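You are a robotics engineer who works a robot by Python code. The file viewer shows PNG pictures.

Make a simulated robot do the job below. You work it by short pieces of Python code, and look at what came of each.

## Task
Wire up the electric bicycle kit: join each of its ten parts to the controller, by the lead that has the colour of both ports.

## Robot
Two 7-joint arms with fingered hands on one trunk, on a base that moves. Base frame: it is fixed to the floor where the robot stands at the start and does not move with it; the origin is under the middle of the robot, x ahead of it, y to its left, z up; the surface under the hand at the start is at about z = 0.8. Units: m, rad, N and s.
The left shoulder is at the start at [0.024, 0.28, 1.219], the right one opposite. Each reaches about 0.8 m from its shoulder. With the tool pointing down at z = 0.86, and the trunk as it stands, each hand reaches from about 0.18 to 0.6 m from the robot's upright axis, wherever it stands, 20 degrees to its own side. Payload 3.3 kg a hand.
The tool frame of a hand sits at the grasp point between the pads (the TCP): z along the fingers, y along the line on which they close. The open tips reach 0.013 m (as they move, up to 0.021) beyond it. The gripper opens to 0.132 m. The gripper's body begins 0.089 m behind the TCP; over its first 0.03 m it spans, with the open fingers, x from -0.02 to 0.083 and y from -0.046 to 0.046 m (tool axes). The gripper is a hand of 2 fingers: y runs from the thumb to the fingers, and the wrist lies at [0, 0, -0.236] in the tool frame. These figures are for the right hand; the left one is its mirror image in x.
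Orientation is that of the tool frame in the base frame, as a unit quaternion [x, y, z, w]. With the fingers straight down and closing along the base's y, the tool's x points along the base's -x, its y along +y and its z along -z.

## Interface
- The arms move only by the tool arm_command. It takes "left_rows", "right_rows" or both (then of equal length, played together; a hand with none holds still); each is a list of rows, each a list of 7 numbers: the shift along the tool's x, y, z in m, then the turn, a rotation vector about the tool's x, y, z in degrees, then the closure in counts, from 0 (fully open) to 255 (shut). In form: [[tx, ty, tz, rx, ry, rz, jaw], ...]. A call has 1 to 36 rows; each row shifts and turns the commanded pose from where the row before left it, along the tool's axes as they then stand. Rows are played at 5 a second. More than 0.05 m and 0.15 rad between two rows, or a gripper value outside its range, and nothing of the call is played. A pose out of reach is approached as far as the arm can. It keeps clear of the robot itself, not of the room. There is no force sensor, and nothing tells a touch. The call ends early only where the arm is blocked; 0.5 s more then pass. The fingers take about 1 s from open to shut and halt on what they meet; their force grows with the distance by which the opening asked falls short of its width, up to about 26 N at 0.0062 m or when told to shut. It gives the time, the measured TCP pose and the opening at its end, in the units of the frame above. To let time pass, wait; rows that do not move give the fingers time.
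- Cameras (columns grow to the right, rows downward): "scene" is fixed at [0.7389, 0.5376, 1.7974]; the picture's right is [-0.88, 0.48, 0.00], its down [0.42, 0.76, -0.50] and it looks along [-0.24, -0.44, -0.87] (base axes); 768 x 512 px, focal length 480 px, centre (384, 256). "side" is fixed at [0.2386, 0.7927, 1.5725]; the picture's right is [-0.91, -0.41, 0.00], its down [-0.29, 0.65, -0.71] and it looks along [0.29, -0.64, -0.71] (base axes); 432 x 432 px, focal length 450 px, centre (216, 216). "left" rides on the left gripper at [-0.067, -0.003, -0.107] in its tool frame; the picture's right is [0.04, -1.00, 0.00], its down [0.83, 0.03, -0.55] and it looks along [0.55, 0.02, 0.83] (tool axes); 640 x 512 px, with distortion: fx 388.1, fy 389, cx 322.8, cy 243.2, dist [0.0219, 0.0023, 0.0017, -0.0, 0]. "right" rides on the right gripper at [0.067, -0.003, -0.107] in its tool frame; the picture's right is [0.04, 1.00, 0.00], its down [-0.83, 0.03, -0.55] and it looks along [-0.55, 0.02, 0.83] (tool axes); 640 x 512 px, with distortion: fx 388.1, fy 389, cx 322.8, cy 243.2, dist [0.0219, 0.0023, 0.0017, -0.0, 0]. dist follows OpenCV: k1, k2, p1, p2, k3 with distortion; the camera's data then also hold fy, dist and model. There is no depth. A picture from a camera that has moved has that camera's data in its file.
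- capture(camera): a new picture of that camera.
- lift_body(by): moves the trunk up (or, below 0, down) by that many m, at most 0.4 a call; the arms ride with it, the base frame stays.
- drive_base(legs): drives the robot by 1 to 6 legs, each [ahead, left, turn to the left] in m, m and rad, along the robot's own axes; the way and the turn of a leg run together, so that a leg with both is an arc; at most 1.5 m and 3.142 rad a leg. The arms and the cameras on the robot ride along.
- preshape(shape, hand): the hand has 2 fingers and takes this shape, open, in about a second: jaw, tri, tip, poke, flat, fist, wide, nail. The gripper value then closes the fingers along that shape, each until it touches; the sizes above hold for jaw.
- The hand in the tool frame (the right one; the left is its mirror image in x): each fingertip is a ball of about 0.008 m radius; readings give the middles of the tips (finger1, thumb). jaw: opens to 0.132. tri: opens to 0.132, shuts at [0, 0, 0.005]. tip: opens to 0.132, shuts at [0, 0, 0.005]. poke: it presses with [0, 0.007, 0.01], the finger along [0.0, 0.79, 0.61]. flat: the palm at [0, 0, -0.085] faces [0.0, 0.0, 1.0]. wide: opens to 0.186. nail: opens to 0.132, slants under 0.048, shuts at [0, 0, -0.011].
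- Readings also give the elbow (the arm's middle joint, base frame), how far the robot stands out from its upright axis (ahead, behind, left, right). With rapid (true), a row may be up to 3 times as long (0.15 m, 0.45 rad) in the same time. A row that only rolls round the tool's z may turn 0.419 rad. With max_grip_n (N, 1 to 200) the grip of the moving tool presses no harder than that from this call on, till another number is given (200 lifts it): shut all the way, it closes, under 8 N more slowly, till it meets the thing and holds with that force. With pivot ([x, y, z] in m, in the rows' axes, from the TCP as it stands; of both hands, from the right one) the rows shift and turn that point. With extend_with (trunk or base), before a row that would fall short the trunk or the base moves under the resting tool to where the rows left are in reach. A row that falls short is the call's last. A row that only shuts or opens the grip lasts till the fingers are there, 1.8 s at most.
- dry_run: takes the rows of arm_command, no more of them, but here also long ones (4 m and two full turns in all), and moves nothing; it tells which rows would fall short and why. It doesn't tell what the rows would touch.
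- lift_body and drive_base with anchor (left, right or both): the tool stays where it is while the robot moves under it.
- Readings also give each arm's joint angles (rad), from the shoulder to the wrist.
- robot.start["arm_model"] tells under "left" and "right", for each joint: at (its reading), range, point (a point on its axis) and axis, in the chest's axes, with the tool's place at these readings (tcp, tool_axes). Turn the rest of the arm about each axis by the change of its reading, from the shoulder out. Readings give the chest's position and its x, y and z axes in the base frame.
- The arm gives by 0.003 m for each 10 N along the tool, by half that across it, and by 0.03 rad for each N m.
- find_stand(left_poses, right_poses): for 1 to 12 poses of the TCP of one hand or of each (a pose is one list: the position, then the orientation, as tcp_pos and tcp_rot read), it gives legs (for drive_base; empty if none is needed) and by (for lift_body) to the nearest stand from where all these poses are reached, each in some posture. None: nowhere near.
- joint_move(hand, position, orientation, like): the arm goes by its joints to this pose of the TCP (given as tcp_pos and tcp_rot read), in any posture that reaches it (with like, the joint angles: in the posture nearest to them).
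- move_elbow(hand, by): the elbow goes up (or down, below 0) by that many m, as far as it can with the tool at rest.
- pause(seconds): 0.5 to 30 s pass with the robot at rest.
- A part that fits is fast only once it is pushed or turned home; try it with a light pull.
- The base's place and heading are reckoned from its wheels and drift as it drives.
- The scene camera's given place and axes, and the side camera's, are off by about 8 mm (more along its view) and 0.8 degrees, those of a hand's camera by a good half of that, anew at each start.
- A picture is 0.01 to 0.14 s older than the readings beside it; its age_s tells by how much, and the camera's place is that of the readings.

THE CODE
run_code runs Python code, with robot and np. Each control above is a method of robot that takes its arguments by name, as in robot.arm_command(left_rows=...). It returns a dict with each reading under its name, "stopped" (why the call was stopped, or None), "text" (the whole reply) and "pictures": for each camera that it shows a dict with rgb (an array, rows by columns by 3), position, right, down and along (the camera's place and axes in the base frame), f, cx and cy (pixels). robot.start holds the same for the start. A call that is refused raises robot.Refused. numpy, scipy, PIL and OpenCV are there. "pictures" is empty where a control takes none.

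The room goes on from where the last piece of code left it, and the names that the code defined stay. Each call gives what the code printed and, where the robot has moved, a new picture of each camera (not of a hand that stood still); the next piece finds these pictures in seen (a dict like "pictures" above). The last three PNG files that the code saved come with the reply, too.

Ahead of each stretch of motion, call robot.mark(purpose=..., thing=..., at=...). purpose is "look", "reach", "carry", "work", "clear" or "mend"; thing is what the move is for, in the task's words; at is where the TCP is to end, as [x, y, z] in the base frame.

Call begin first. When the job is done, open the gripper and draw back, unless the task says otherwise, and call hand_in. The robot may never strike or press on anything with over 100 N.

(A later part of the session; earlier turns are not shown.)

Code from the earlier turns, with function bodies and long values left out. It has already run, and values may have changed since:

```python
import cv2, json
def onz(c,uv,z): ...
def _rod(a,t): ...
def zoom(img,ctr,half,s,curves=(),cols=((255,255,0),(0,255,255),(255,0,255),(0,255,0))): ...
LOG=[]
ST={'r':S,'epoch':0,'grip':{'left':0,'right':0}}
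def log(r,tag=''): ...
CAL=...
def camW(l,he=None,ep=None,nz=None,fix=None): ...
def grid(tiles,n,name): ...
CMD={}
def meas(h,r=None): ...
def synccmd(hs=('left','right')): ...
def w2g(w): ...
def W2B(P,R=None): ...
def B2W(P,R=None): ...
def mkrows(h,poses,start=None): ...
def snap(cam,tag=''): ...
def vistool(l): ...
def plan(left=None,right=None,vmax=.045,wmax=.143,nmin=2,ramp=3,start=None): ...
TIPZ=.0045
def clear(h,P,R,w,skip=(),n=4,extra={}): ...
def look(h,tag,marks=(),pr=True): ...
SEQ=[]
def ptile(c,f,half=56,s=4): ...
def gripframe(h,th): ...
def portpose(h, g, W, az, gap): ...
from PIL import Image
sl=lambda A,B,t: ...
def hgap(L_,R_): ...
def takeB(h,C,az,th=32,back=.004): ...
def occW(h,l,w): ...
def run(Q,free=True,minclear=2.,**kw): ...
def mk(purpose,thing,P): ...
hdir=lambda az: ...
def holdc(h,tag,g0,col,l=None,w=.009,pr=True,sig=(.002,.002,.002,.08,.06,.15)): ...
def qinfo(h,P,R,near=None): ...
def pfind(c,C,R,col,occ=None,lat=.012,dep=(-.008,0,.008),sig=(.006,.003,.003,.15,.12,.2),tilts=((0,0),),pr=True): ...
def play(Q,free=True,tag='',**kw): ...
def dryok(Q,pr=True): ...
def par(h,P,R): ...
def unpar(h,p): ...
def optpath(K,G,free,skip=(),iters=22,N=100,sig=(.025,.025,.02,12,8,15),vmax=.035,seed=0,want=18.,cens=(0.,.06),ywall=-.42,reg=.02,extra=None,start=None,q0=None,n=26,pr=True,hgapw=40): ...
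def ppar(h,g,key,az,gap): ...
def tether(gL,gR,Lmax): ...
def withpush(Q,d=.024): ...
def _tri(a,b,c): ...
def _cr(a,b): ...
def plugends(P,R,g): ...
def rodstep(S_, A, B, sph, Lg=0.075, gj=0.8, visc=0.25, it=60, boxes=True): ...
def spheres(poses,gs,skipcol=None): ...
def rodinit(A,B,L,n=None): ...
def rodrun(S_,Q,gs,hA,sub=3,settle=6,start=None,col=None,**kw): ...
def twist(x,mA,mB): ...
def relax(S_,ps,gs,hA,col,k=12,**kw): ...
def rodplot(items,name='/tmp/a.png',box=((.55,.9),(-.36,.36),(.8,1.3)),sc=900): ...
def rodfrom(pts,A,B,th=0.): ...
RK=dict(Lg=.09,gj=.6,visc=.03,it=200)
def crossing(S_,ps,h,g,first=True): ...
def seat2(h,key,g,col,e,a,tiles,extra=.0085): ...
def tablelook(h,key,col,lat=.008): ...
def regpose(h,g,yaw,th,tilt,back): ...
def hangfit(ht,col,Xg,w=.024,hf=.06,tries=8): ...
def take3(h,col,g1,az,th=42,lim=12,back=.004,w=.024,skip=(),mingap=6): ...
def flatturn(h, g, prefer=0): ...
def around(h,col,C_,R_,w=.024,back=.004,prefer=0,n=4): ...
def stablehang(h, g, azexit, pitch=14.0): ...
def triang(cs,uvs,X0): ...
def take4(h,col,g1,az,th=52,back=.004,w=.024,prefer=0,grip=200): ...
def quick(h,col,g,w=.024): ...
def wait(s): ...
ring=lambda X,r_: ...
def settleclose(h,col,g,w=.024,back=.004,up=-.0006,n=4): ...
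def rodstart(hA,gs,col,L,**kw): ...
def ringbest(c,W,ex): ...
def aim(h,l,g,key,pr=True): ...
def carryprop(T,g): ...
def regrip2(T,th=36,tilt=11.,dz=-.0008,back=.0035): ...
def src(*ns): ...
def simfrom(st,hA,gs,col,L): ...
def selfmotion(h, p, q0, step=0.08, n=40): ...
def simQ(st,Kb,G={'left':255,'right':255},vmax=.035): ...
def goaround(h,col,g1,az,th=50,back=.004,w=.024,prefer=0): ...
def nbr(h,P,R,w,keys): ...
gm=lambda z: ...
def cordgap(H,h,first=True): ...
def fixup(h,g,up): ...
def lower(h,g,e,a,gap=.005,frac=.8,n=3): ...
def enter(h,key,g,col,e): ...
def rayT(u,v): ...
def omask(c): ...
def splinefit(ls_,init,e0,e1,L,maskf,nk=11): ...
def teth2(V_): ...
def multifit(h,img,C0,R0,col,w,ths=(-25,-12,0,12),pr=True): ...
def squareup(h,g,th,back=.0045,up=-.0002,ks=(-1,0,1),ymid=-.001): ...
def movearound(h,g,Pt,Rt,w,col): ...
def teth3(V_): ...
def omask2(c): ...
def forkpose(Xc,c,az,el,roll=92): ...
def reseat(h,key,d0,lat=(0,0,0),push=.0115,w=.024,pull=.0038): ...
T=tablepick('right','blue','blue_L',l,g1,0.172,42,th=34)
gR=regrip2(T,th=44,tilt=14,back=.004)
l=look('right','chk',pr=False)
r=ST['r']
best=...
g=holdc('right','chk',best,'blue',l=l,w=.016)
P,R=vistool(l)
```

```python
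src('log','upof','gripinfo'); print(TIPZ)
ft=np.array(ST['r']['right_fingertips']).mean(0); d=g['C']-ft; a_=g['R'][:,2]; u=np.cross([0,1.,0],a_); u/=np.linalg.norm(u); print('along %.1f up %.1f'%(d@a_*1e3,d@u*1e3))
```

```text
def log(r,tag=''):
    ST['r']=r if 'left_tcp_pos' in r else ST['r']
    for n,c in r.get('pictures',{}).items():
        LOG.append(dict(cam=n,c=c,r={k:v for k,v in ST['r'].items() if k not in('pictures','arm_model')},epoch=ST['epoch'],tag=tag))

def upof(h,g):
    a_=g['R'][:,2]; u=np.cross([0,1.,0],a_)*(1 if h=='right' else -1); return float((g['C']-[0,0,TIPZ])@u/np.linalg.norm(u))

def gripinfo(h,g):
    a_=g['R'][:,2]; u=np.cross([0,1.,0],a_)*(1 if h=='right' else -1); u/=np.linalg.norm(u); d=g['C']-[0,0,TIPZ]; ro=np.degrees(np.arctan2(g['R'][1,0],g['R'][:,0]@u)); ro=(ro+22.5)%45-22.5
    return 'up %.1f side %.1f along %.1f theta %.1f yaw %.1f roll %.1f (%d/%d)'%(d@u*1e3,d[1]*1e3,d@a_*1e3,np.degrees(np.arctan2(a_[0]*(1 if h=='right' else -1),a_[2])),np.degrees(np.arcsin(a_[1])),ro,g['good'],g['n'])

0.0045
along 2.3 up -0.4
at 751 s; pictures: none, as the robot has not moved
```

```python
o=[];last=None
for i,e in enumerate(LOG):
    r=e['r']
    for h in ('right','left'):
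        w=r.get(h+'_width'); f=r.get(h+'_fingertips')
        if w is not None and f is not None and np.linalg.norm(np.subtract(*f))<.0285 and e['cam']==h:
            k=(h,round(w,3),round(f[0][2],3))
            if k!=last: o.append((round(r.get('time',0)),h[0],w,round(np.linalg.norm(np.subtract(*f))*1e3,1),f[0][2]))
            last=k
print(o[-70:])
```

```text
[(0, 'r', 0.0126, np.float64(23.5), 0.0033), (0, 'l', 0.0105, np.float64(24.3), 0.0052), (0, 'r', 0.0124, np.float64(23.3), 0.0042), (0, 'l', 0.0108, np.float64(24.3), 0.0052), (0, 'l', 0.0112, np.float64(21.2), 0.0043), (0, 'r', 0.0117, np.float64(23.1), 0.0042), (0, 'r', 0.012, np.float64(20.6), 0.0031), (0, 'r', 0.0115, np.float64(22.4), 0.004), (0, 'l', 0.0106, np.float64(23.8), 0.0037), (0, 'l', 0.0092, np.float64(26.0), 0.0052), (0, 'l', 0.0151, np.float64(23.1), 0.0025), (0, 'l', 0.0126, np.float64(24.2), 0.0041), (0, 'r', 0.0116, np.float64(24.1), 0.0043), (0, 'l', 0.0133, np.float64(24.2), 0.0041), (0, 'r', 0.0101, np.float64(22.9), 0.0043), (0, 'l', 0.0133, np.float64(24.2), 0.0041), (0, 'r', 0.0101, np.float64(22.9), 0.0043), (0, 'l', 0.0134, np.float64(24.5), 0.0023), (0, 'l', 0.0137, np.float64(21.6), 0.0027), (0, 'r', 0.0101, np.float64(22.9), 0.0043), (0, 'l', 0.0137, np.float64(21.6), 0.0027), (0, 'l', 0.013, np.float64(24.5), 0.003), (0, 'r', 0.0101, np.float64(22.9), 0.0043), (0, 'l', 0.0137, np.float64(21.7), 0.0032), (0, 'r', 0.0101, np.float64(22.9), 0.0043), (0, 'l', 0.0138, np.float64(22.6), 0.0034), (0, 'r', 0.0101, np.float64(22.9), 0.0043), (0, 'l', 0.0178, np.float64(27.3), 0.004), (0, 'r', 0.0117, np.float64(21.5), 0.0043), (0, 'l', 0.0156, np.float64(27.1), 0.0046), (0, 'r', 0.0117, np.float64(21.5), 0.0043), (0, 'l', 0.0184, np.float64(26.1), 0.0039), (0, 'r', 0.0117, np.float64(21.5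), 0.0043), (0, 'r', 0.0173, np.float64(27.7), 0.0044), (0, 'l', 0.0172, np.float64(26.7), 0.0025), (0, 'r', 0.0173, np.float64(27.7), 0.0044), (0, 'r', 0.0147, np.float64(21.9), 0.0028), (0, 'r', 0.0142, np.float64(22.4), 0.0034), (0, 'l', 0.0172, np.float64(26.7), 0.0025), (0, 'r', 0.014, np.float64(23.0), 0.0034), (0, 'l', 0.0179, np.float64(25.4), 0.0033), (0, 'r', 0.017, np.float64(28.1), 0.003), (0, 'l', 0.0177, np.float64(25.4), 0.0033), (0, 'r', 0.017, np.float64(28.1), 0.003), (0, 'l', 0.0097, np.float64(24.0), 0.0052), (0, 'l', 0.0094, np.float64(24.9), 0.0048), (0, 'l', 0.0139, np.float64(22.4), 0.0034), (0, 'l', 0.0111, np.float64(24.1), 0.0049), (0, 'l', 0.0113, np.float64(23.7), 0.0045), (0, 'r', 0.0124, np.float64(23.9), 0.0039), (0, 'l', 0.0104, np.float64(23.7), 0.0045), (0, 'r', 0.0107, np.float64(22.9), 0.0039), (0, 'l', 0.0101, np.float64(23.7), 0.0045), (0, 'r', 0.0107, np.float64(22.9), 0.0039), (0, 'l', 0.0106, np.float64(23.7), 0.0045), (0, 'l', 0.012, np.float64(20.1), 0.0041), (0, 'r', 0.0107, np.float64(22.9), 0.0039), (0, 'r', 0.0099, np.float64(15.9), 0.0025), (0, 'l', 0.0004, np.float64(16.9), 0.0067), (0, 'r', 0.0099, np.float64(15.9), 0.0025), (0, 'r', 0.0143, np.float64(24.0), 0.0029), (0, 'r', 0.0122, np.float64(21.7), 0.0044), (0, 'r', 0.0123, np.float64(21.2), 0.0033), (0, 'r', 0.013, np.float64(21.9), 0.0033), (0, 'r', 0.0138, np.float64(23.2), 0.0034), (0, 'r', 0.018, np.float64(26.5), 0.0024), (0, 'r', 0.0071, np.float64(26.8), 0.0061), (0, 'r', 0.0086, np.float64(23.2), 0.0038), (0, 'r', 0.0187, np.float64(26.4), 0.0016), (0, 'r', 0.0178, np.float64(26.0), 0.003)]
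at 751 s; pictures: none, as the robot has not moved
```

```python
gR=g; print(np.round(par('right',*CMD['right']),3))
ls=[snap('scene'),snap('side')]
for azx in (-110,-90,-70,-50):
    for P in ((.55,.14,1.16),(.54,.19,1.16),(.52,.12,1.16)):
        R=stablehang('right',gR,azx,12); P=np.array(P); X=P+hdir(azx)*.06-[0,0,.275]
        o=[]
        for az in (-60,-45,-30):
            Pl,Rl=takeB('left',X,az,48); qi=qinfo('left',Pl,Rl); o.append((az,qi and qi[1],hgap((Pl,Rl,.024),(P,R,.012))[0]))
        print(azx,P,np.round(par('right',P,R)[3:]),qinfo('right',P,R),o)
for az in (-70,-60,-50,-40,-30):
    Pl,Rl=takeB('left',CAL['W']['p_blue']+[0,0,.013],az,48); Pr,Rr=takeB('right',CAL['W']['c_blue']+[0,0,.013],-4,46)
    print(az,qinfo('left',Pl,Rl),hgap((Pl,Rl,.028),(Pr,Rr,.02)),clear('left',Pl,Rl,.028,n=1),qinfo('right',Pr,Rr))
```

```text
[ 0.619  0.171  0.817 33.775 42.378 19.117]
-110 [0.55 0.14 1.16] [23. -8. 81.] None [(-60, 0.32, 57.4), (-45, 0.21, 44.2), (-30, 0.17, 44.6)]
-110 [0.54 0.19 1.16] [23. -8. 81.] None [(-60, 0.27, 57.4), (-45, 0.13, 44.2), (-30, None, 44.6)]
-110 [0.52 0.12 1.16] [23. -8. 81.] None [(-60, 0.22, 57.4), (-45, None, 44.2), (-30, None, 44.6)]
-90 [0.55 0.14 1.16] [43. -8. 81.] ([0.6, -0.1, -1.5, 2.2, 1.3, -0.7, -0.3], 0.17, [0.41, -0.19, 0.98]) [(-60, 0.39, 81.6), (-45, 0.28, 64.1), (-30, 0.25, 47.3)]
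-90 [0.54 0.19 1.16] [43. -8. 81.] ([0.6, -0.3, -1.6, 2.0, 1.3, -0.7, -0.2], 0.14, [0.41, -0.15, 1.0]) [(-60, 0.34, 81.6), (-45, 0.21, 64.1), (-30, 0.14, 47.3)]
-90 [0.52 0.12 1.16] [43. -8. 81.] ([1.9, -0.2, -2.0, 2.4, -0.2, -2.0, 2.6], 0.05, [0.53, -0.16, 1.29]) [(-60, 0.3, 81.6), (-45, 0.21, 64.1), (-30, 0.19, 47.3)]
-70 [0.55 0.14 1.16] [63. -8. 81.] ([0.6, 0.3, -1.1, 2.3, 0.2, -0.7, 0.7], 0.23, [0.44, -0.3, 0.98]) [(-60, 0.47, 89.1), (-45, 0.35, 82.7), (-30, 0.31, 71.6)]
-70 [0.54 0.19 1.16] [63. -8. 81.] ([0.6, 0.1, -1.2, 2.1, 0.2, -0.7, 0.5], 0.37, [0.43, -0.24, 0.97]) [(-60, 0.42, 89.1), (-45, 0.28, 82.7), (-30, 0.2, 71.6)]
-70 [0.52 0.12 1.16] [63. -8. 81.] None [(-60, 0.37, 89.1), (-45, 0.27, 82.7), (-30, 0.24, 71.6)]
-50 [0.55 0.14 1.16] [83. -8. 81.] ([0.9, 0.5, -1.1, 2.1, -0.1, -0.2, 1.2], 0.4, [0.5, -0.35, 1.05]) [(-60, 0.54, 92.6), (-45, 0.41, 90.9), (-30, 0.35, 84.4)]
-50 [0.54 0.19 1.16] [83. -8. 81.] ([0.8, 0.3, -1.1, 2.0, -0.2, -0.3, 1.1], 0.5, [0.49, -0.3, 1.03]) [(-60, 0.49, 92.6), (-45, 0.35, 90.9), (-30, 0.26, 84.4)]
-50 [0.52 0.12 1.16] [83. -8. 81.] ([0.7, 0.5, -0.9, 2.3, -0.3, -0.3, 1.2], 0.25, [0.46, -0.36, 1.02]) [(-60, 0.43, 92.6), (-45, 0.32, 90.9), (-30, 0.29, 84.4)]
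-70 ([1.2, 0.7, -1.5, 1.4, -0.7, 0.4, -0.8], 0.74, [0.38, 0.48, 1.13]) (61.1, 'fknuck', 'fmid') [(9.3, 'pedal', 'fnail')] ([0.9, -0.2, -1.4, 1.3, -0.0, -1.6, 0.0], 0.19, [0.47, -0.16, 1.04])
-60 ([1.1, 0.8, -1.4, 1.5, -0.7, 0.1, -0.6], 0.81, [0.36, 0.5, 1.12]) (55.3, 'fknuck', 'fmid') [(8.3, 'pedal', 'fnail')] ([0.9, -0.2, -1.4, 1.3, -0.0, -1.6, 0.0], 0.19, [0.47, -0.16, 1.04])
-50 ([0.9, 0.8, -1.2, 1.7, -0.7, -0.1, -0.5], 0.81, [0.34, 0.5, 1.09]) (49.7, 'fknuck', 'fmid') [(8.7, 'pedal', 'fnail')] ([0.9, -0.2, -1.4, 1.3, -0.0, -1.6, 0.0], 0.19, [0.47, -0.16, 1.04])
-40 ([0.8, 0.8, -1.1, 1.8, -0.6, -0.3, -0.4], 0.71, [0.32, 0.5, 1.07]) (44.3, 'fknuck', 'fmid') [(9.0, 'pedal', 'fball')] ([0.9, -0.2, -1.4, 1.3, -0.0, -1.6, 0.0], 0.19, [0.47, -0.16, 1.04])
-30 ([0.7, 0.8, -1.1, 1.9, -0.6, -0.6, -0.3], 0.61, [0.32, 0.49, 1.06]) (39.5, 'fknuck', 'fmid') [(8.9, 'pedal', 'tnail')] ([0.9, -0.2, -1.4, 1.3, -0.0, -1.6, 0.0], 0.19, [0.47, -0.16, 1.04])
at 751 s; pictures: none, as the robot has not moved
```

```python
print(np.round(onz(camW(ls[0]),(341,218),.806),3) if True else '')
R=stablehang('right',gR,-60,12); ph=par('right',np.array([.54,.19,1.16]),R); p0=par('right',*CMD['right'])
K=np.array([p0+[-.004,-.004,.018,0,-1,2],[.575,.125,.93,42,28,42],[.545,.135,1.07,60,6,68],ph])
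Q,Kb=optpath({'right':K},{'right':255.},{'right':[(1,(.012,.015,.015,8,6,10)),(2,(.012,.015,.015,8,6,10))]},skip=('plate','table'),iters=14,vmax=.03)
print(len(Q['right']),dryok(Q))
for az in (-4,0,4,8):
    Pr,Rr=W2B(*portpose('right',gR,CAL['W']['c_blue'],az,-.012)); P1,R1=Q['right'][-1][:2]
    rows=[(P1+(Pr+[0,0,.05]-P1)*u,sl(R1,Rr,u),255.) for u in (.25,.5,.75,1)]+[(Pr,Rr,255.)]
    try:
        d=robot.dry_run(right_rows=mkrows('right',[Q['right'][-1]]+rows)); print(az,nbr('right',*B2W(Pr,Rr),.0105,['c_orange','c_green']),d['text'][-330:].replace('\n',' | '))
    except Exception as e: print(az,'ERR',repr(e)[:200])
```

```text
[ 0.501 -0.1    0.806]
right end q [1.38, 0.24, -1.89, 2.08, 0.66, -0.58, 1.18] elbow [0.55, -0.28, 1.15] min y -0.282 margin 0.26
   clearance 10.2 (mid 25.1) body 0.027
   gap 88 {'rightlen': 2.5, 't': 1.3}
cost 35.3 -> 3.8 5 s
right [[0.615, 0.167, 0.835, 34.0, 41.0, 21.0], [0.579, 0.137, 0.932, 44.0, 27.0, 38.0], [0.55, 0.149, 1.068, 58.0, 6.0, 62.0], [0.54, 0.19, 1.16, 73.0, -8.0, 81.0]]
15 True
-4 (1.7, 'body', 'tknuck') l short: row 5, 6 (row 5: the arm would meet the robot's body; short by 0.069 m and 0.436 rad; another posture of the arm reaches the last pose; with extend_with the robot looks for a place from which the rows are in reach) | right fingertips at the last pose, as now bent (base frame): [[0.672, 0.109, 0.858], [0.67, 0.083, 0.856]]
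0 (-0.1, 'body', 'tknuck')  short: row 5, 6 (row 5: the arm would meet the robot's body; short by 0.062 m and 0.384 rad; another posture of the arm reaches the last pose; with extend_with the robot looks for a place from which the rows are in reach) | right fingertips at the last pose, as now bent (base frame): [[0.671, 0.109, 0.858], [0.671, 0.083, 0.856]]
4 (-1.8, 'body', 'tknuck')  short: row 5, 6 (row 5: the arm would meet the robot's body; short by 0.047 m and 0.279 rad; another posture of the arm reaches the last pose; with extend_with the robot looks for a place from which the rows are in reach) | right fingertips at the last pose, as now bent (base frame): [[0.671, 0.109, 0.858], [0.672, 0.083, 0.856]]
8 (-3.4, 'body', 'tknuck')  fall short: row 5 (row 5: the arm would meet the robot's body; short by 0.03 m and 0.175 rad; another posture of the arm reaches the last pose; with extend_with the robot looks for a place from which the rows are in reach) | right fingertips at the last pose, as now bent (base frame): [[0.67, 0.109, 0.858], [0.673, 0.083, 0.856]]
at 751 s; pictures: scene, side
```

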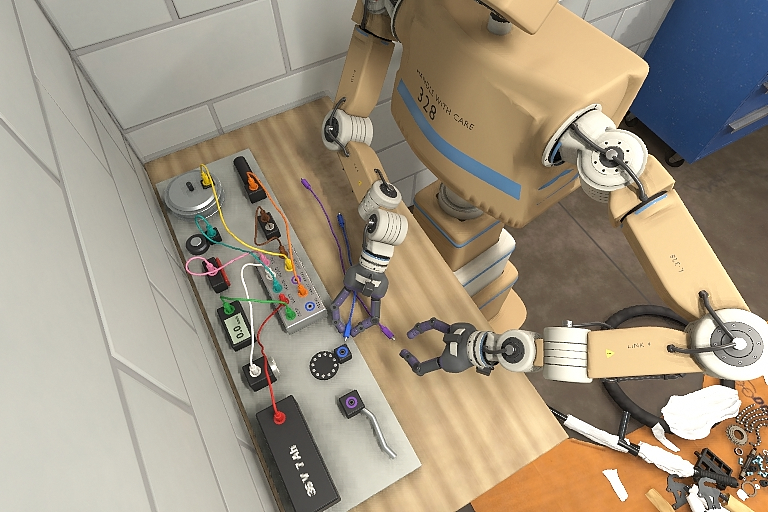

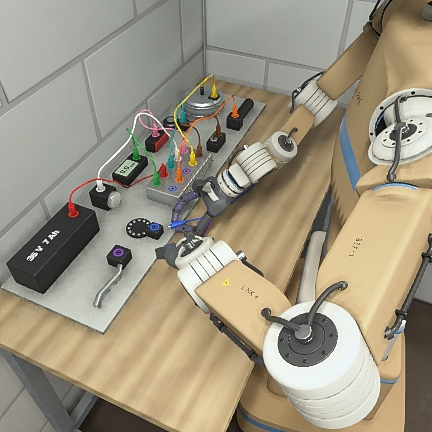

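```python
gN=dict(C=np.array([0,0,TIPZ])+gripframe('right',46)@[0,0,.0015],R=gripframe('right',46))
for sh in (0,.06,.10):
  for az in (-12,-4,4):
    p=ppar('right',gN,'c_blue',az,-.0097); c=nbr('right',*B2W(*unpar('right',p)),.0105,['c_orange','c_green'])[0]; p[:3]-=np.array([-.131,.991,0])*sh
    o=selfmotion('right',p,np.array([.9,-.1,-1.4,1.3,0,-1.5,0]))
    if len(o): i=o[:,7].argmax(); print(sh,az,'nbr',c,'q2 max %.2f'%o[:,1].max(),np.round(o[i],2).tolist())
    else: print(sh,az,c,None)
c=camW(ls[0])
for n,px in (('tyre near',(597,345)),('tyre top',(650,305)),('mat corner',(705,338)),('pump',(550,410)),('mat',(472,505)),('base corner',(526,315)),('cabinet',(690,165))): print(n,np.round(onz(c,px,0.02 if n!='base corner' else .25),2))
print('table left edge',np.round(onz(c,(568,438),.8),3),np.round(onz(c,(412,208),.8),3),np.round(onz(c,(335,100),.8),3))
```

```text
0 -12 nbr 7.5 q2 max -0.31 [0.89, -0.31, -1.39, 1.1, -0.03, -1.67, 0.1, 0.09, 0.46, -0.13, 1.05]
0 -4 nbr 4.2 q2 max -0.22 [0.87, -0.22, -1.38, 1.25, -0.07, -1.62, 0.04, 0.18, 0.47, -0.16, 1.04]
0 4 nbr 1.1 q2 max -0.13 [0.85, -0.13, -1.39, 1.38, -0.0, -1.56, -0.13, 0.27, 0.47, -0.18, 1.03]
0.06 -12 nbr 7.5 q2 max -0.09 [0.85, -0.09, -1.36, 1.4, -0.04, -1.74, 0.07, 0.26, 0.47, -0.19, 1.03]
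0.06 -4 nbr 4.2 q2 max -0.00 [0.84, -0.0, -1.39, 1.52, 0.04, -1.67, -0.08, 0.33, 0.48, -0.22, 1.02]
0.06 4 nbr 1.1 q2 max 0.08 [0.83, 0.02, -1.54, 1.56, 0.79, -1.59, -0.77, 0.42, 0.47, -0.22, 1.02]
0.1 -12 nbr 7.5 q2 max 0.05 [0.83, 0.05, -1.34, 1.56, -0.04, -1.76, 0.05, 0.25, 0.48, -0.23, 1.02]
0.1 -4 nbr 4.2 q2 max 0.13 [0.82, 0.13, -1.36, 1.66, 0.03, -1.68, -0.1, 0.33, 0.48, -0.26, 1.02]
0.1 4 nbr 1.1 q2 max 0.21 [0.78, 0.2, -1.31, 1.74, -0.03, -1.58, -0.18, 0.43, 0.47, -0.28, 1.01]
tyre near [-0.29  0.39  0.02]
tyre top [-0.59  0.37  0.02]
mat corner [-0.67  0.57  0.02]
pump [0.03 0.5  0.02]
mat [0.44 0.61 0.02]
base corner [-0.01  0.21  0.25]
cabinet [-1.28 -0.08  0.02]
table left edge [0.343 0.575 0.8  ] [ 0.33  -0.045  0.8  ] [ 0.33  -0.484  0.8  ]
at 751 s; pictures: none, as the robot has not moved
```

```python
ph=par('right',np.array([.55,.205,1.16]),stablehang('right',gR,-60,12)); p0=par('right',*CMD['right'])
K=np.array([p0+[-.003,-.003,.018,0,-1,2],[.579,.137,.932,44,27,38],[.553,.152,1.068,58,6,62],ph])
Q,Kb=optpath({'right':K},{'right':255.},{'right':[(1,(.008,.01,.012,6,5,8)),(2,(.008,.01,.012,6,5,8))]},skip=('plate','table'),iters=10,vmax=.028)
if dryok(Q):
    mk('carry','blue lead',ph[:3]); r=play(Q,free=False,max_grip_n=20); SEQ.clear(); gR=holdc('right','lifted',gR,'blue'); print(r['right_fingertips']); grid(SEQ,1,'/tmp/a.png')
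```

```text
right end q [1.31, 0.22, -1.78, 2.0, 0.54, -0.54, 1.2] elbow [0.55, -0.27, 1.13] min y -0.283 margin 0.25
   clearance 10.3 (mid 26.0) body 0.031
   gap 88 {'rightlen': 2.5, 't': 1.3}
cost 3.9 -> 3.8 4 s
right [[0.616, 0.168, 0.835, 34.0, 41.0, 21.0], [0.58, 0.142, 0.935, 45.0, 27.0, 37.0], [0.556, 0.159, 1.065, 59.0, 6.0, 60.0], [0.55, 0.205, 1.16, 73.0, -8.0, 81.0]]
right meas-cmd mm [ 4.8 -2.6 -7.6] mrad [-3.3 10.2 -4.9] w 0.0114 q [1.57, 0.13, -2.1, 2.01, 0.84, -0.62, 1.32]
lifted    up -1.1 side 0.5 along 2.6 theta 45.9 yaw 1.7 roll 6.7 (70/122) col 0.99 w 0.0114
[[-0.0003, 0.0116, 0.0044], [-0.0002, -0.012, 0.0037]]
at 755 s; pictures: scene, right, side, a.png
```

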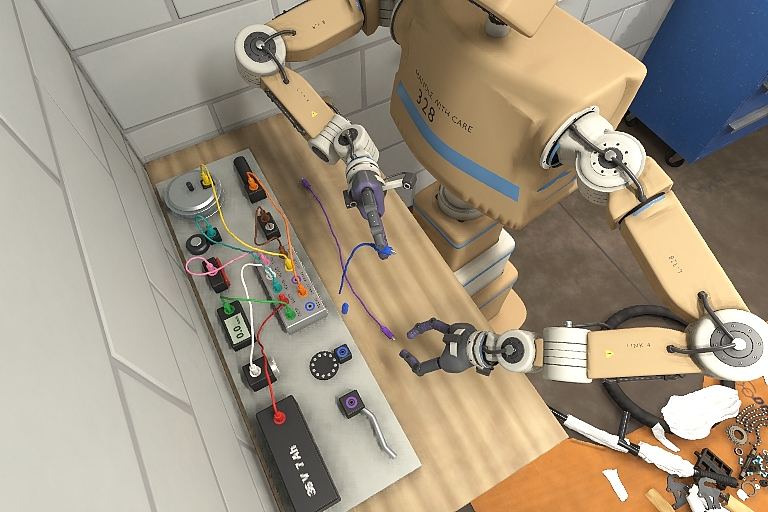

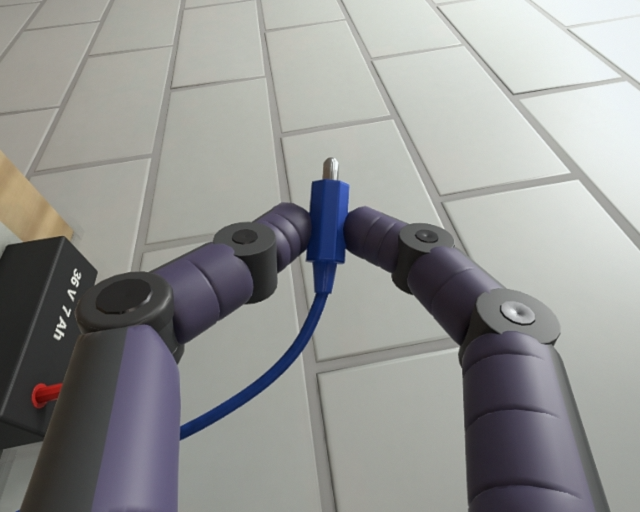

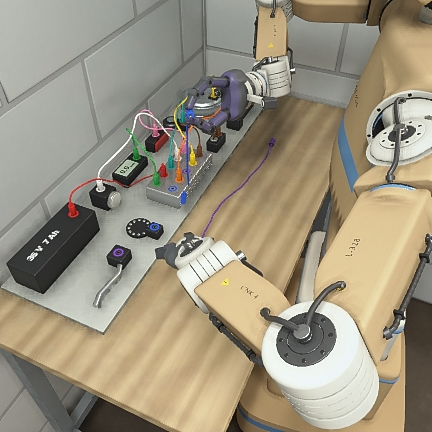

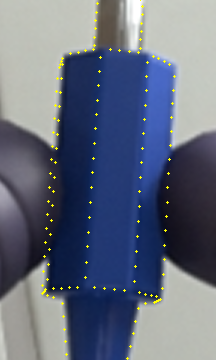

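```python
lb0=look('left','prestep'); v0=vistool(lb0); m0=meas('left'); print(np.round((v0[0]-B2W(m0[0]))*1e3,1))
mk('carry','blue lead',meas('right')[0])
r=robot.drive_base(legs=[[-.008,.08,0]],anchor='both'); log(r,'step'); print(r['stopped']); print(r['text'][:500]); print({k:r[k] for k in ('robot x, y, heading','chest position','left_joint angles','right_joint angles','right_elbow','left_tcp_pos','right_tcp_pos')})
lb1=look('left','poststep'); v1=vistool(lb1); m1=meas('left'); print(np.round((v1[0]-B2W(m1[0]))*1e3,1),np.round(lb0['nz']*1e3,1),np.round(lb1['nz']*1e3,1))
```

```text
left marks ['c_red', 'p_purple'] [] err 0.28 nz [-0.7  1.   0.9 -0.8 -0.8 -0.9]
[-1.1  1.2 -1.2]
stopped in leg 1: the robot was blocked (the scanner: something stands in the base's way); the commanded pose is now the measured one
t: 762.8
left_tcp_pos: [0.5419, 0.2893, 0.9046]
left_tcp_rot: [0.821, -0.383, 0.384, 0.179]
left_width: 0.0234
left_shape: jaw
left_fingertips: [[-0.0004, 0.0199, 0.0046], [-0.0002, -0.0198, 0.0052]]
left_joint angles: [1.101, 1.208, -1.548, 2.211, -0.412, -0.208, -0.349]
left_elbow: [0.2616, 0.6118, 1.1583]
right_tcp_pos: [0.5555, 0.2036, 1.1519]
right_tcp_rot: [0.152, 0.639, 0.752, 0.054]
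right_width: 0.0114
right_shape: jaw
right_fingertips: [[-0.0003, 0.0116, 0.0044], [-0.0002, -0.012, 0.003
{'robot x, y, heading': [0.1934, 0.0556, 0.143], 'chest position': [0.2033, 0.0592, 1.217], 'left_joint angles': [1.101, 1.208, -1.548, 2.211, -0.412, -0.208, -0.349], 'right_joint angles': [1.593, 0.323, -2.182, 2.143, 0.894, -0.515, 1.276], 'right_elbow': [0.5456, -0.2492, 1.2014], 'left_tcp_pos': [0.5419, 0.2893, 0.9046], 'right_tcp_pos': [0.5555, 0.2036, 1.1519]}
left marks ['p_purple'] [] err 0.07 nz [ 0.5  0.3  1.2 -0.2 -1.2  0.5]
[-0.5 -0.1  0.1] [-0.7  1.   0.9 -0.8 -0.8 -0.9] [ 0.5  0.3  1.2 -0.2 -1.2  0.5]
at 763 s; pictures: scene, side
```

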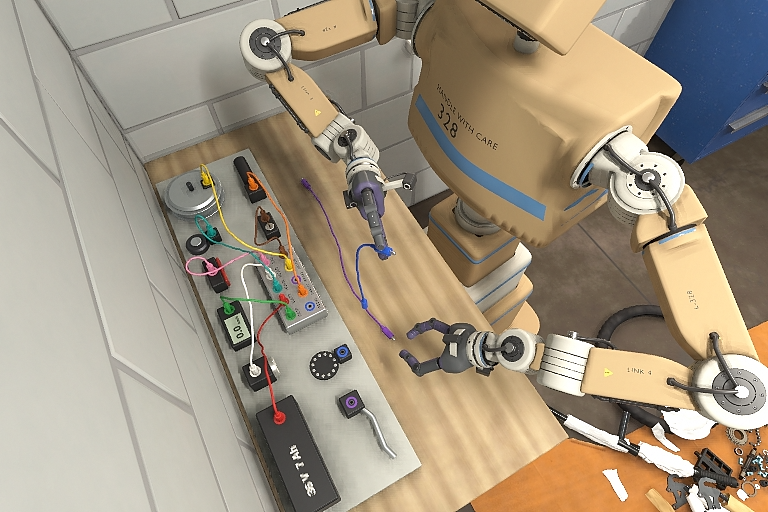

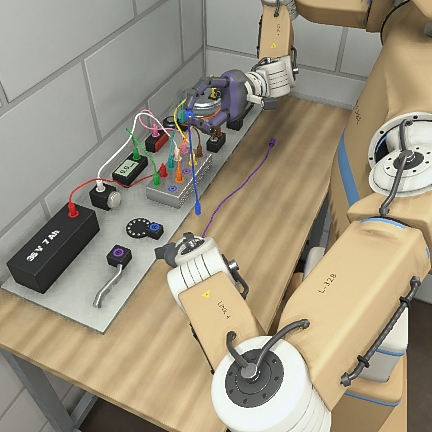

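```python
synccmd(); print(np.round(par('left',*CMD['left']),3),np.round(par('right',*CMD['right']),3))
Xg=B2W(meas('right')[0])+hdir(-60)*.05-[0,0,.275]
g1,X=hangfit('left','blue',Xg,hf=.08); print(np.round(X,4),np.round(g1['C'],4),np.round(g1['R'],3))
l=look('left','v',pr=False); Image.fromarray(np.hstack([l['c']['rgb'],cv2.resize(ptile(camW(l),g1,(36,60),3),(307,512))])).save('/tmp/a.png')
for az in range(-80,-20,10):
    Pa,Ra=takeB('left',g1['C'],az,48); g=dict(C=Ra.T@(g1['C']-Pa),R=Ra.T@g1['R']); print(az,'flatturn %.1f'%np.degrees(flatturn('left',g)),qinfo('left',Pa,Ra),hgap((Pa,Ra,.024),(*B2W(*meas('right')),.012)),clear('left',Pa,Ra,.024,n=1))
```

```text
[  0.542   0.289   0.905 -50.002  39.873 180.017] [ 0.556  0.204  1.152 72.512 -7.875 80.727]
blue hangs at [0.585 0.154 0.881] score 12.5 views 2
blue hangs at [0.586 0.154 0.884] score 12.6 views 2
blue hangs at [0.586 0.154 0.882] score 12.3 views 2
blue C [0.5844 0.1521 0.8852] axis [ 0.05 -0.13 -0.99] 21/27 col 0.00
[0.5855 0.1543 0.8821] [0.5844 0.1521 0.8852] [[-0.131  0.99   0.053]
 [ 0.982  0.137 -0.127]
 [-0.134  0.036 -0.99 ]]
-80 flatturn 2.4 ([1.3, 0.6, -1.5, 1.7, -0.7, 0.2, -0.5], 0.75, [0.4, 0.52, 1.14]) (90.9, 'wrist', 'tnail') [(54.6, 'ctrl', 'tnail')]
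-70 flatturn 12.3 ([1.1, 0.7, -1.4, 1.8, -0.8, -0.1, -0.4], 0.69, [0.38, 0.52, 1.11]) (87.9, 'wrist', 'tnail') [(56.2, 'ctrl', 'tnail')]
-60 flatturn 22.2 ([1.1, 0.7, -1.4, 1.9, -0.7, -0.3, -0.3], 0.56, [0.37, 0.53, 1.1]) (87.7, 'wrist', 'tnail') [(58.4, 'ctrl', 'tnail')]
-50 flatturn -12.9 ([1.1, 0.7, -1.4, 2.0, -0.6, -0.5, -0.1], 0.46, [0.37, 0.53, 1.1]) (85.0, 'wrist', 'tmid') [(61.1, 'ctrl', 'tnail')]
-40 flatturn -3.0 ([0.9, 0.6, -1.3, 2.1, -0.7, -0.8, -0.0], 0.4, [0.36, 0.51, 1.06]) (80.9, 'wrist', 'tmid') [(64.1, 'ctrl', 'tnail')]
-30 flatturn 7.0 ([0.9, 0.5, -1.3, 2.1, -0.8, -1.0, 0.2], 0.37, [0.37, 0.49, 1.05]) (78.4, 'wrist', 'tmid') [(67.1, 'pedal', 'tnail')]
at 775 s; pictures: a.png
```

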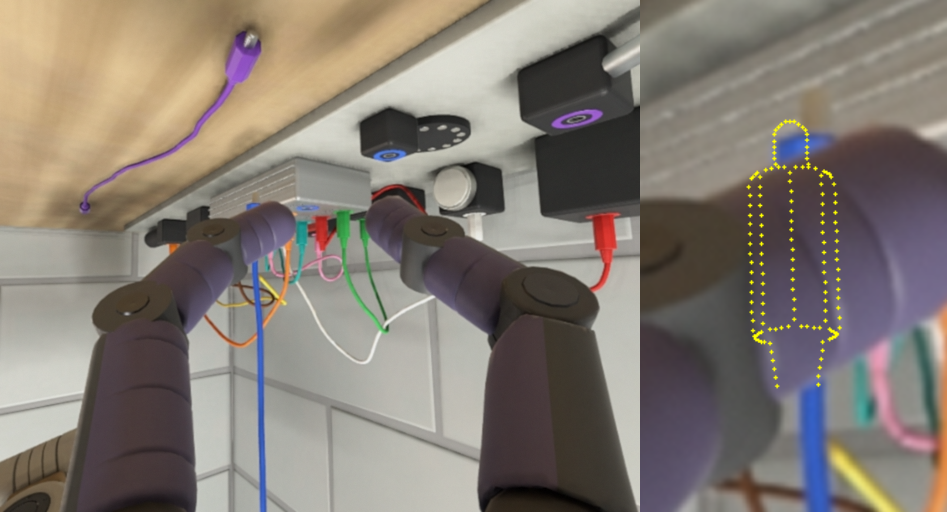

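```python
X=np.array([.5855,.153,.879]); Pa,Ra=W2B(*takeB('left',X,-52,48)); Pa=Pa-hdir(-52)*.04
Q=plan(left=[(Pa,Ra,w2g(.024))],vmax=.03,ramp=2); print(len(Q['left']))
if dryok(Q):
    mk('reach','blue lead',Pa+hdir(-52)*.04); run(Q,free=True)
    g1,X=hangfit('left','blue',X,hf=.03); l=look('left','v',pr=False); Image.fromarray(ptile(camW(l),g1,(36,60),4)).save('/tmp/a.png')
    for az in range(-75,-25,10):
        Pa,Ra=takeB('left',g1['C'],az,48); g=dict(C=Ra.T@(g1['C']-Pa),R=Ra.T@g1['R']); print(az,'flatturn %.1f'%np.degrees(flatturn('left',g)))
```

```text
6
left n6 margin 0.32(q4) end [1.1, 0.82, -1.55, 2.12, -0.51, -0.46, -0.22] elbow y 0.56..0.61 z>1.12 clear ((68.7, 'pedal', 'tnail'), 5)
arm gap 0.124 hand gap ((119.3, 'wrist', 'tmid'), 5)
left meas-cmd mm [-0.1 -0.4  0.6] mrad [-3.5  0.8 -0.4] w 0.0234 q [1.1, 0.83, -1.54, 2.14, -0.51, -0.47, -0.22]
blue hangs at [0.586 0.155 0.883] score 16.8 views 3
blue hangs at [0.586 0.155 0.883] score 16.8 views 3
blue C [0.5892 0.1508 0.8789] axis [ 0.05 -0.02 -1.  ] 103/142 col 1.00
-75 flatturn -20.1
-65 flatturn -10.1
-55 flatturn -0.1
-45 flatturn 9.9
-35 flatturn 19.8
at 787 s; pictures: scene, left, side, a.png
```

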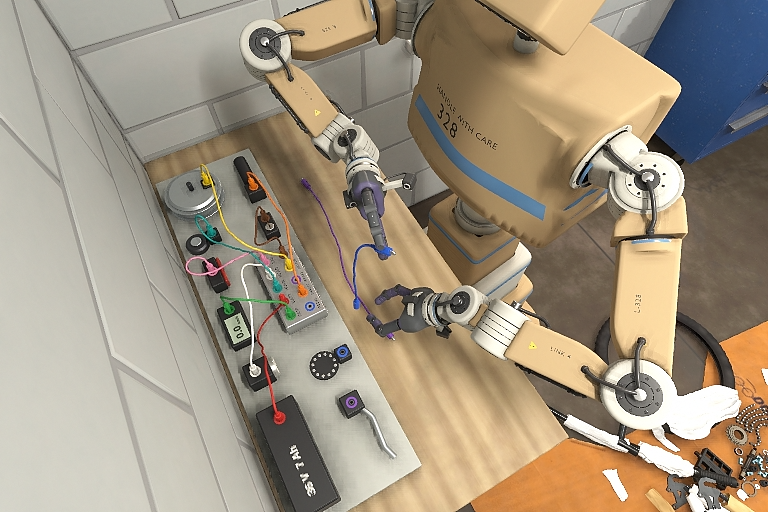

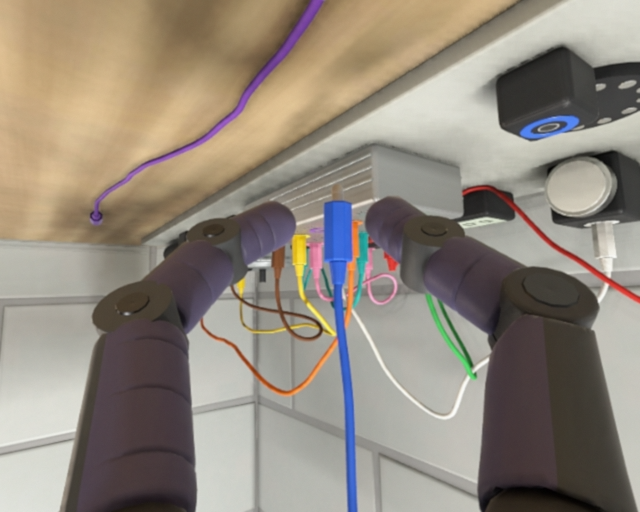

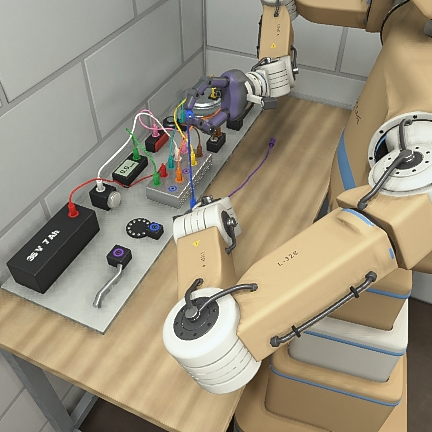

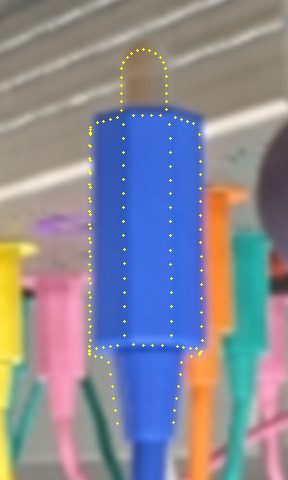

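```python
c=camW(l); d=g1['C']-c['position']; d/=np.linalg.norm(d)
g1b=pfind(c,g1['C']-d*.006,g1['R'],'blue',occ=occW('left',l,.024),lat=.002,dep=(-.002,0,.002),sig=(.0025,.002,.002,.08,.12,.2))
if g1b['good']>=g1['good']-5: g1=g1b
gL=goaround('left','blue',g1,-55,th=48); grid(SEQ,3,'/tmp/a.png')
```

```text
blue C [0.588  0.1533 0.8784] axis [-0.01  0.05 -1.  ] 93/123 col 1.00
left vis-cmd mm [-1.2  0.4 -0.5] mrad [ 1.1 -0.9 -3.2]
left meas-cmd mm [-0.  -1.6  0.7] mrad [ 2.4 -1.1  3.3] w 0.0234 q [1.16, 0.68, -1.56, 2.0, -0.55, -0.42, -0.19]
around    up 1.5 side 0.0 along 4.7 theta 46.8 yaw -1.3 roll -0.5 (80/129) col 1.00 w 0.0234
flatturn 0.532608303564199
at 792 s; pictures: scene, left, side, a.png
```

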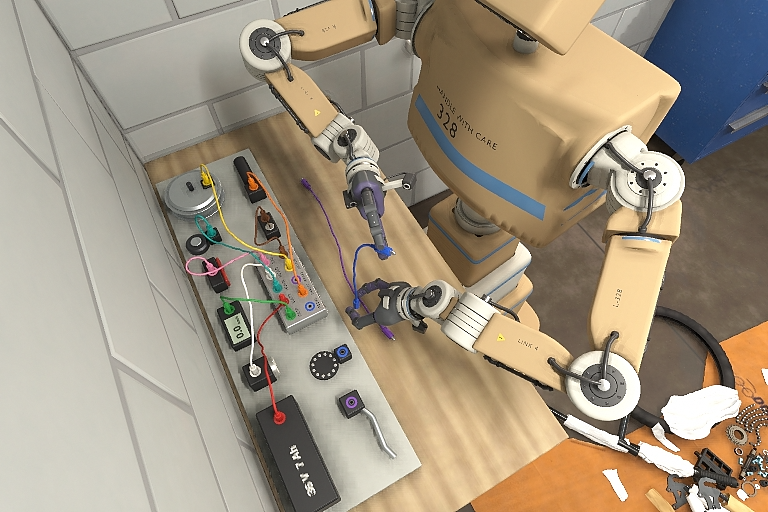

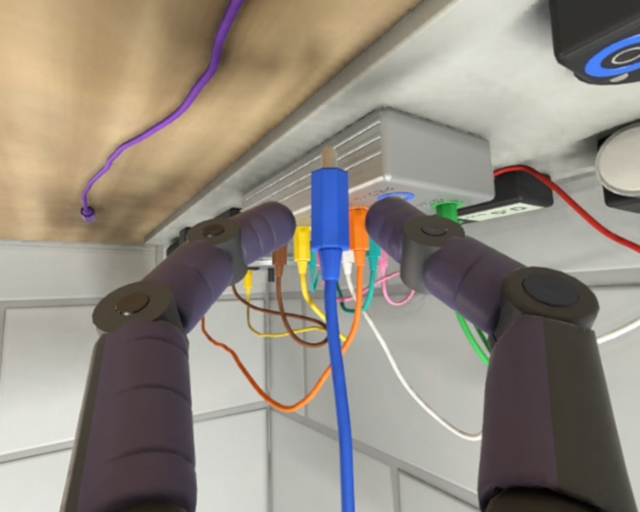

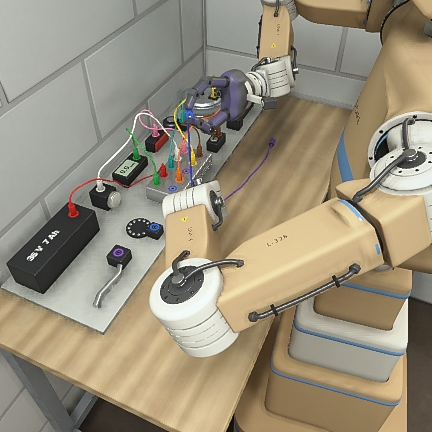

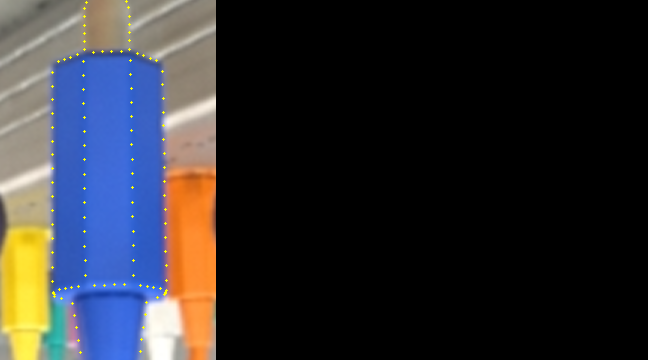

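```python
gL=settleclose('left','blue',gL); grid(SEQ[-3:],3,'/tmp/a.png'); print(ST['r']['left_fingertips'])
```

```text
left meas-cmd mm [-0.8  0.7 -0.2] mrad [ 2.4 -1.1  3.3] w 0.0234 q [1.16, 0.69, -1.56, 2.0, -0.54, -0.42, -0.2]
track up 0.0 side 0.1 along 2.8 theta 48.5 yaw -1.6 roll -1.5 (72/131)
left meas-cmd mm [-0.7  0.7 -0.1] mrad [ 2.4 -1.1  3.3] w 0.0119 q [1.16, 0.68, -1.56, 2.0, -0.54, -0.42, -0.2]
shut      up -1.2 side -0.8 along 2.7 theta 46.7 yaw -0.8 roll 0.0 (89/108) col 1.00 w 0.0119
[[0.0002, 0.0108, 0.0049], [-0.0002, -0.0126, 0.0033]]
at 798 s; pictures: scene, left, side, a.png
```

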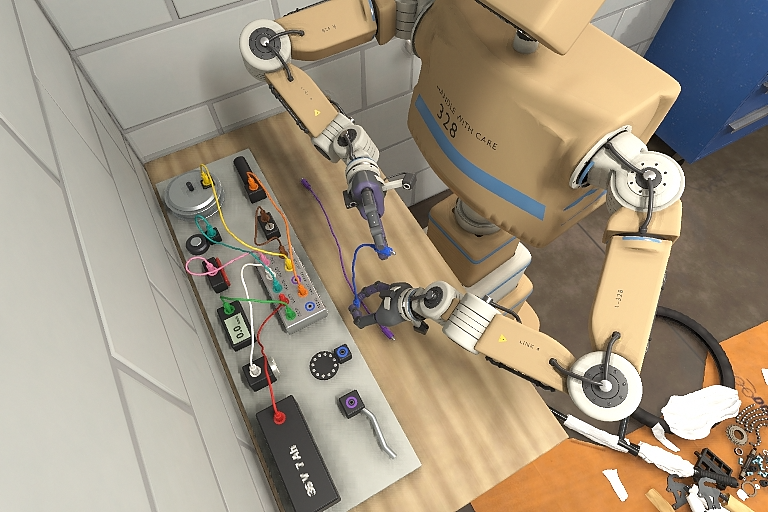

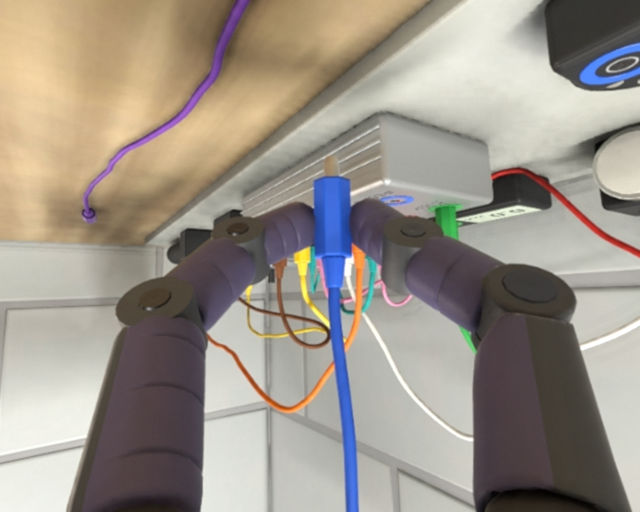

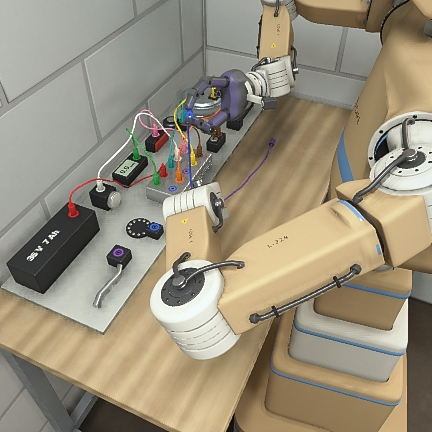

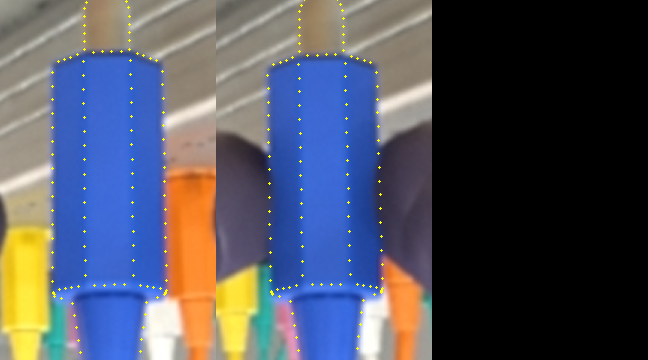

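```python
SEQ.clear(); gR=holdc('right','held',gR,'blue'); gs={'left':gL,'right':gR}
pR=ppar('right',gR,'c_blue',-6,.02); pL=ppar('left',gL,'p_blue',-52,.02); p0R=par('right',*CMD['right']); p0L=par('left',*CMD['left']); print(np.round(pR,3),np.round(pL,3))
KR=np.array([[.585,.16,1.10,52,15,115],[.615,.115,1.02,22,42,165],[.655,.102,.935,0,46,182],pR])
KL=np.array([[.60,.18,.89,-55,42,180],[.625,.21,.895,-53,42,180],[.645,.222,.895,-52,42,180],pL])
Q,Kb=optpath({'left':KL,'right':KR},{'left':255.,'right':255.},{'right':[0,1,(2,(.008,.006,.01,5,5,6))],'left':[(0,(.012,.012,.008,4,3,3)),(1,(.012,.012,.008,4,3,3))]},iters=24,vmax=.03,extra=tether(gL,gR,.245))
print(len(Q['left']),dryok(withpush(Q,.036)))
```

```text
held      up -2.0 side 1.4 along 3.6 theta 46.4 yaw 2.1 roll 2.9 (90/125) col 1.00 w 0.0112
[  0.665   0.099   0.901  -8.008  43.566 182.914] [  0.65    0.221   0.886 -52.727  43.293 178.94 ]
left end q [1.18, 0.73, -1.45, 1.72, -0.63, -0.15, -0.29] elbow [0.37, 0.54, 1.13] min y 0.530 margin 0.62
   clearance 36.0 (mid 45.2) body 0.150
right end q [0.88, -0.06, -1.34, 1.53, 0.03, -1.8, -0.12] elbow [0.47, -0.14, 1.03] min y -0.250 margin 0.21
   clearance 9.6 (mid 22.0) body 0.053
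   gap 61 {'leftlen': 0.5, 'rightlen': 2.4, 'rightlim': 0.2, 't': 1.5}
cost 120.1 -> 4.8 16 s
left [[0.602, 0.18, 0.89, -55.0, 42.0, 179.0], [0.627, 0.208, 0.897, -54.0, 43.0, 179.0], [0.645, 0.222, 0.895, -52.0, 42.0, 180.0], [0.65, 0.221, 0.886, -53.0, 43.0, 179.0]]
right [[0.592, 0.169, 1.084, 50.0, 10.0, 110.0], [0.638, 0.125, 0.996, 24.0, 34.0, 150.0], [0.663, 0.103, 0.926, 5.0, 42.0, 174.0], [0.665, 0.099, 0.901, -8.0, 44.0, 183.0]]
17 True
at 805 s; pictures: scene, side
```

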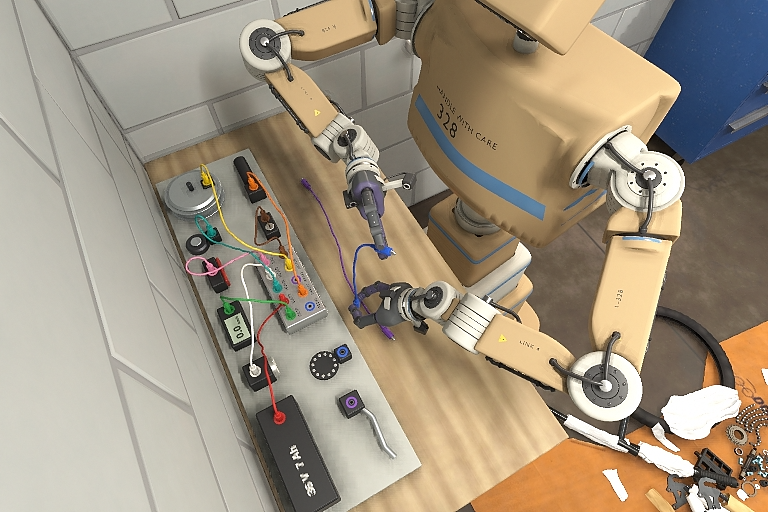

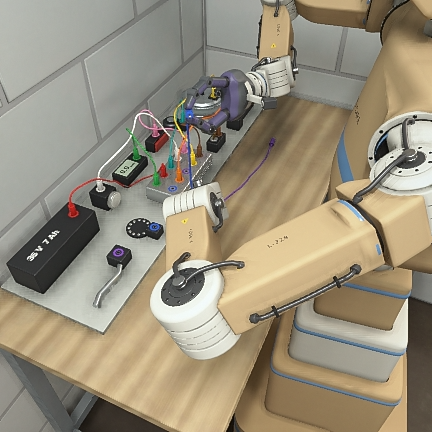

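```python
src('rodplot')
S0=rodstart('right',gs,'blue',None); H=rodrun(S0,Q,gs,'right',col='blue',**RK) if False else None
print(RK)
```

```text
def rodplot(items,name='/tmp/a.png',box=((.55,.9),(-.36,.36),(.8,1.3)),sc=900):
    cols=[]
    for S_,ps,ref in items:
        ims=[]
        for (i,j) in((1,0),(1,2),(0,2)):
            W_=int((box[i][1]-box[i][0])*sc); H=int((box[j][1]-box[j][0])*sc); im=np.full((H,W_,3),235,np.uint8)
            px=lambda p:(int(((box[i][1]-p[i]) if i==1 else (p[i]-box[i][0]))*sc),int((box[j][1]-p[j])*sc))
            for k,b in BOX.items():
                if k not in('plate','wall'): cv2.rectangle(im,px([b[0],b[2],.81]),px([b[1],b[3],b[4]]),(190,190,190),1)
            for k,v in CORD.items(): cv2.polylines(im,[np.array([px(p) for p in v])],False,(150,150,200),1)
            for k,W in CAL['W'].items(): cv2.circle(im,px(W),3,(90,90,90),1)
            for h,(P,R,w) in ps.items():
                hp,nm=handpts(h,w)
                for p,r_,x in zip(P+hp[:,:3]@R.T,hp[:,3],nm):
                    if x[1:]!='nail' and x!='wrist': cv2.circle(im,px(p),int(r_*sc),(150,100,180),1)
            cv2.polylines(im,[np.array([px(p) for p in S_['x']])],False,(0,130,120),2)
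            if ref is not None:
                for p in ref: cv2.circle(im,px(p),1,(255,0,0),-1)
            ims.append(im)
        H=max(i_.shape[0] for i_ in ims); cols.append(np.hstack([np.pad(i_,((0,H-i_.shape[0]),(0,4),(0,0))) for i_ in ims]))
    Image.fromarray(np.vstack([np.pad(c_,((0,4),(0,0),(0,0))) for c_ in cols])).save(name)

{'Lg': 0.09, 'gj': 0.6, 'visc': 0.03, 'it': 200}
at 805 s; pictures: none, as the robot has not moved
```

```python
S0=rodstart('right',gs,'blue',.272); H=rodrun(S0,Q,gs,'right',col='blue',**RK); print(cordgap(H,'right'),cordgap(H,'left',False))
rodplot([(H[i][0],H[i][1],None) for i in (0,5,9,13,len(H)-1)],box=((.48,.76),(-.02,.34),(.82,1.2)),sc=700)
```

```text
[18, 18, 18, 18, 18, 18, 18, 18, 18, 17, 11, 3, 0, 0, 0, 0, 0, 0, 0] [19, 19, 19, 19, 19, 20, 20, 20, 20, 20, 20, 20, 20, 20, 19, 19, 19, 19, 19]
at 805 s; pictures: a.png
```

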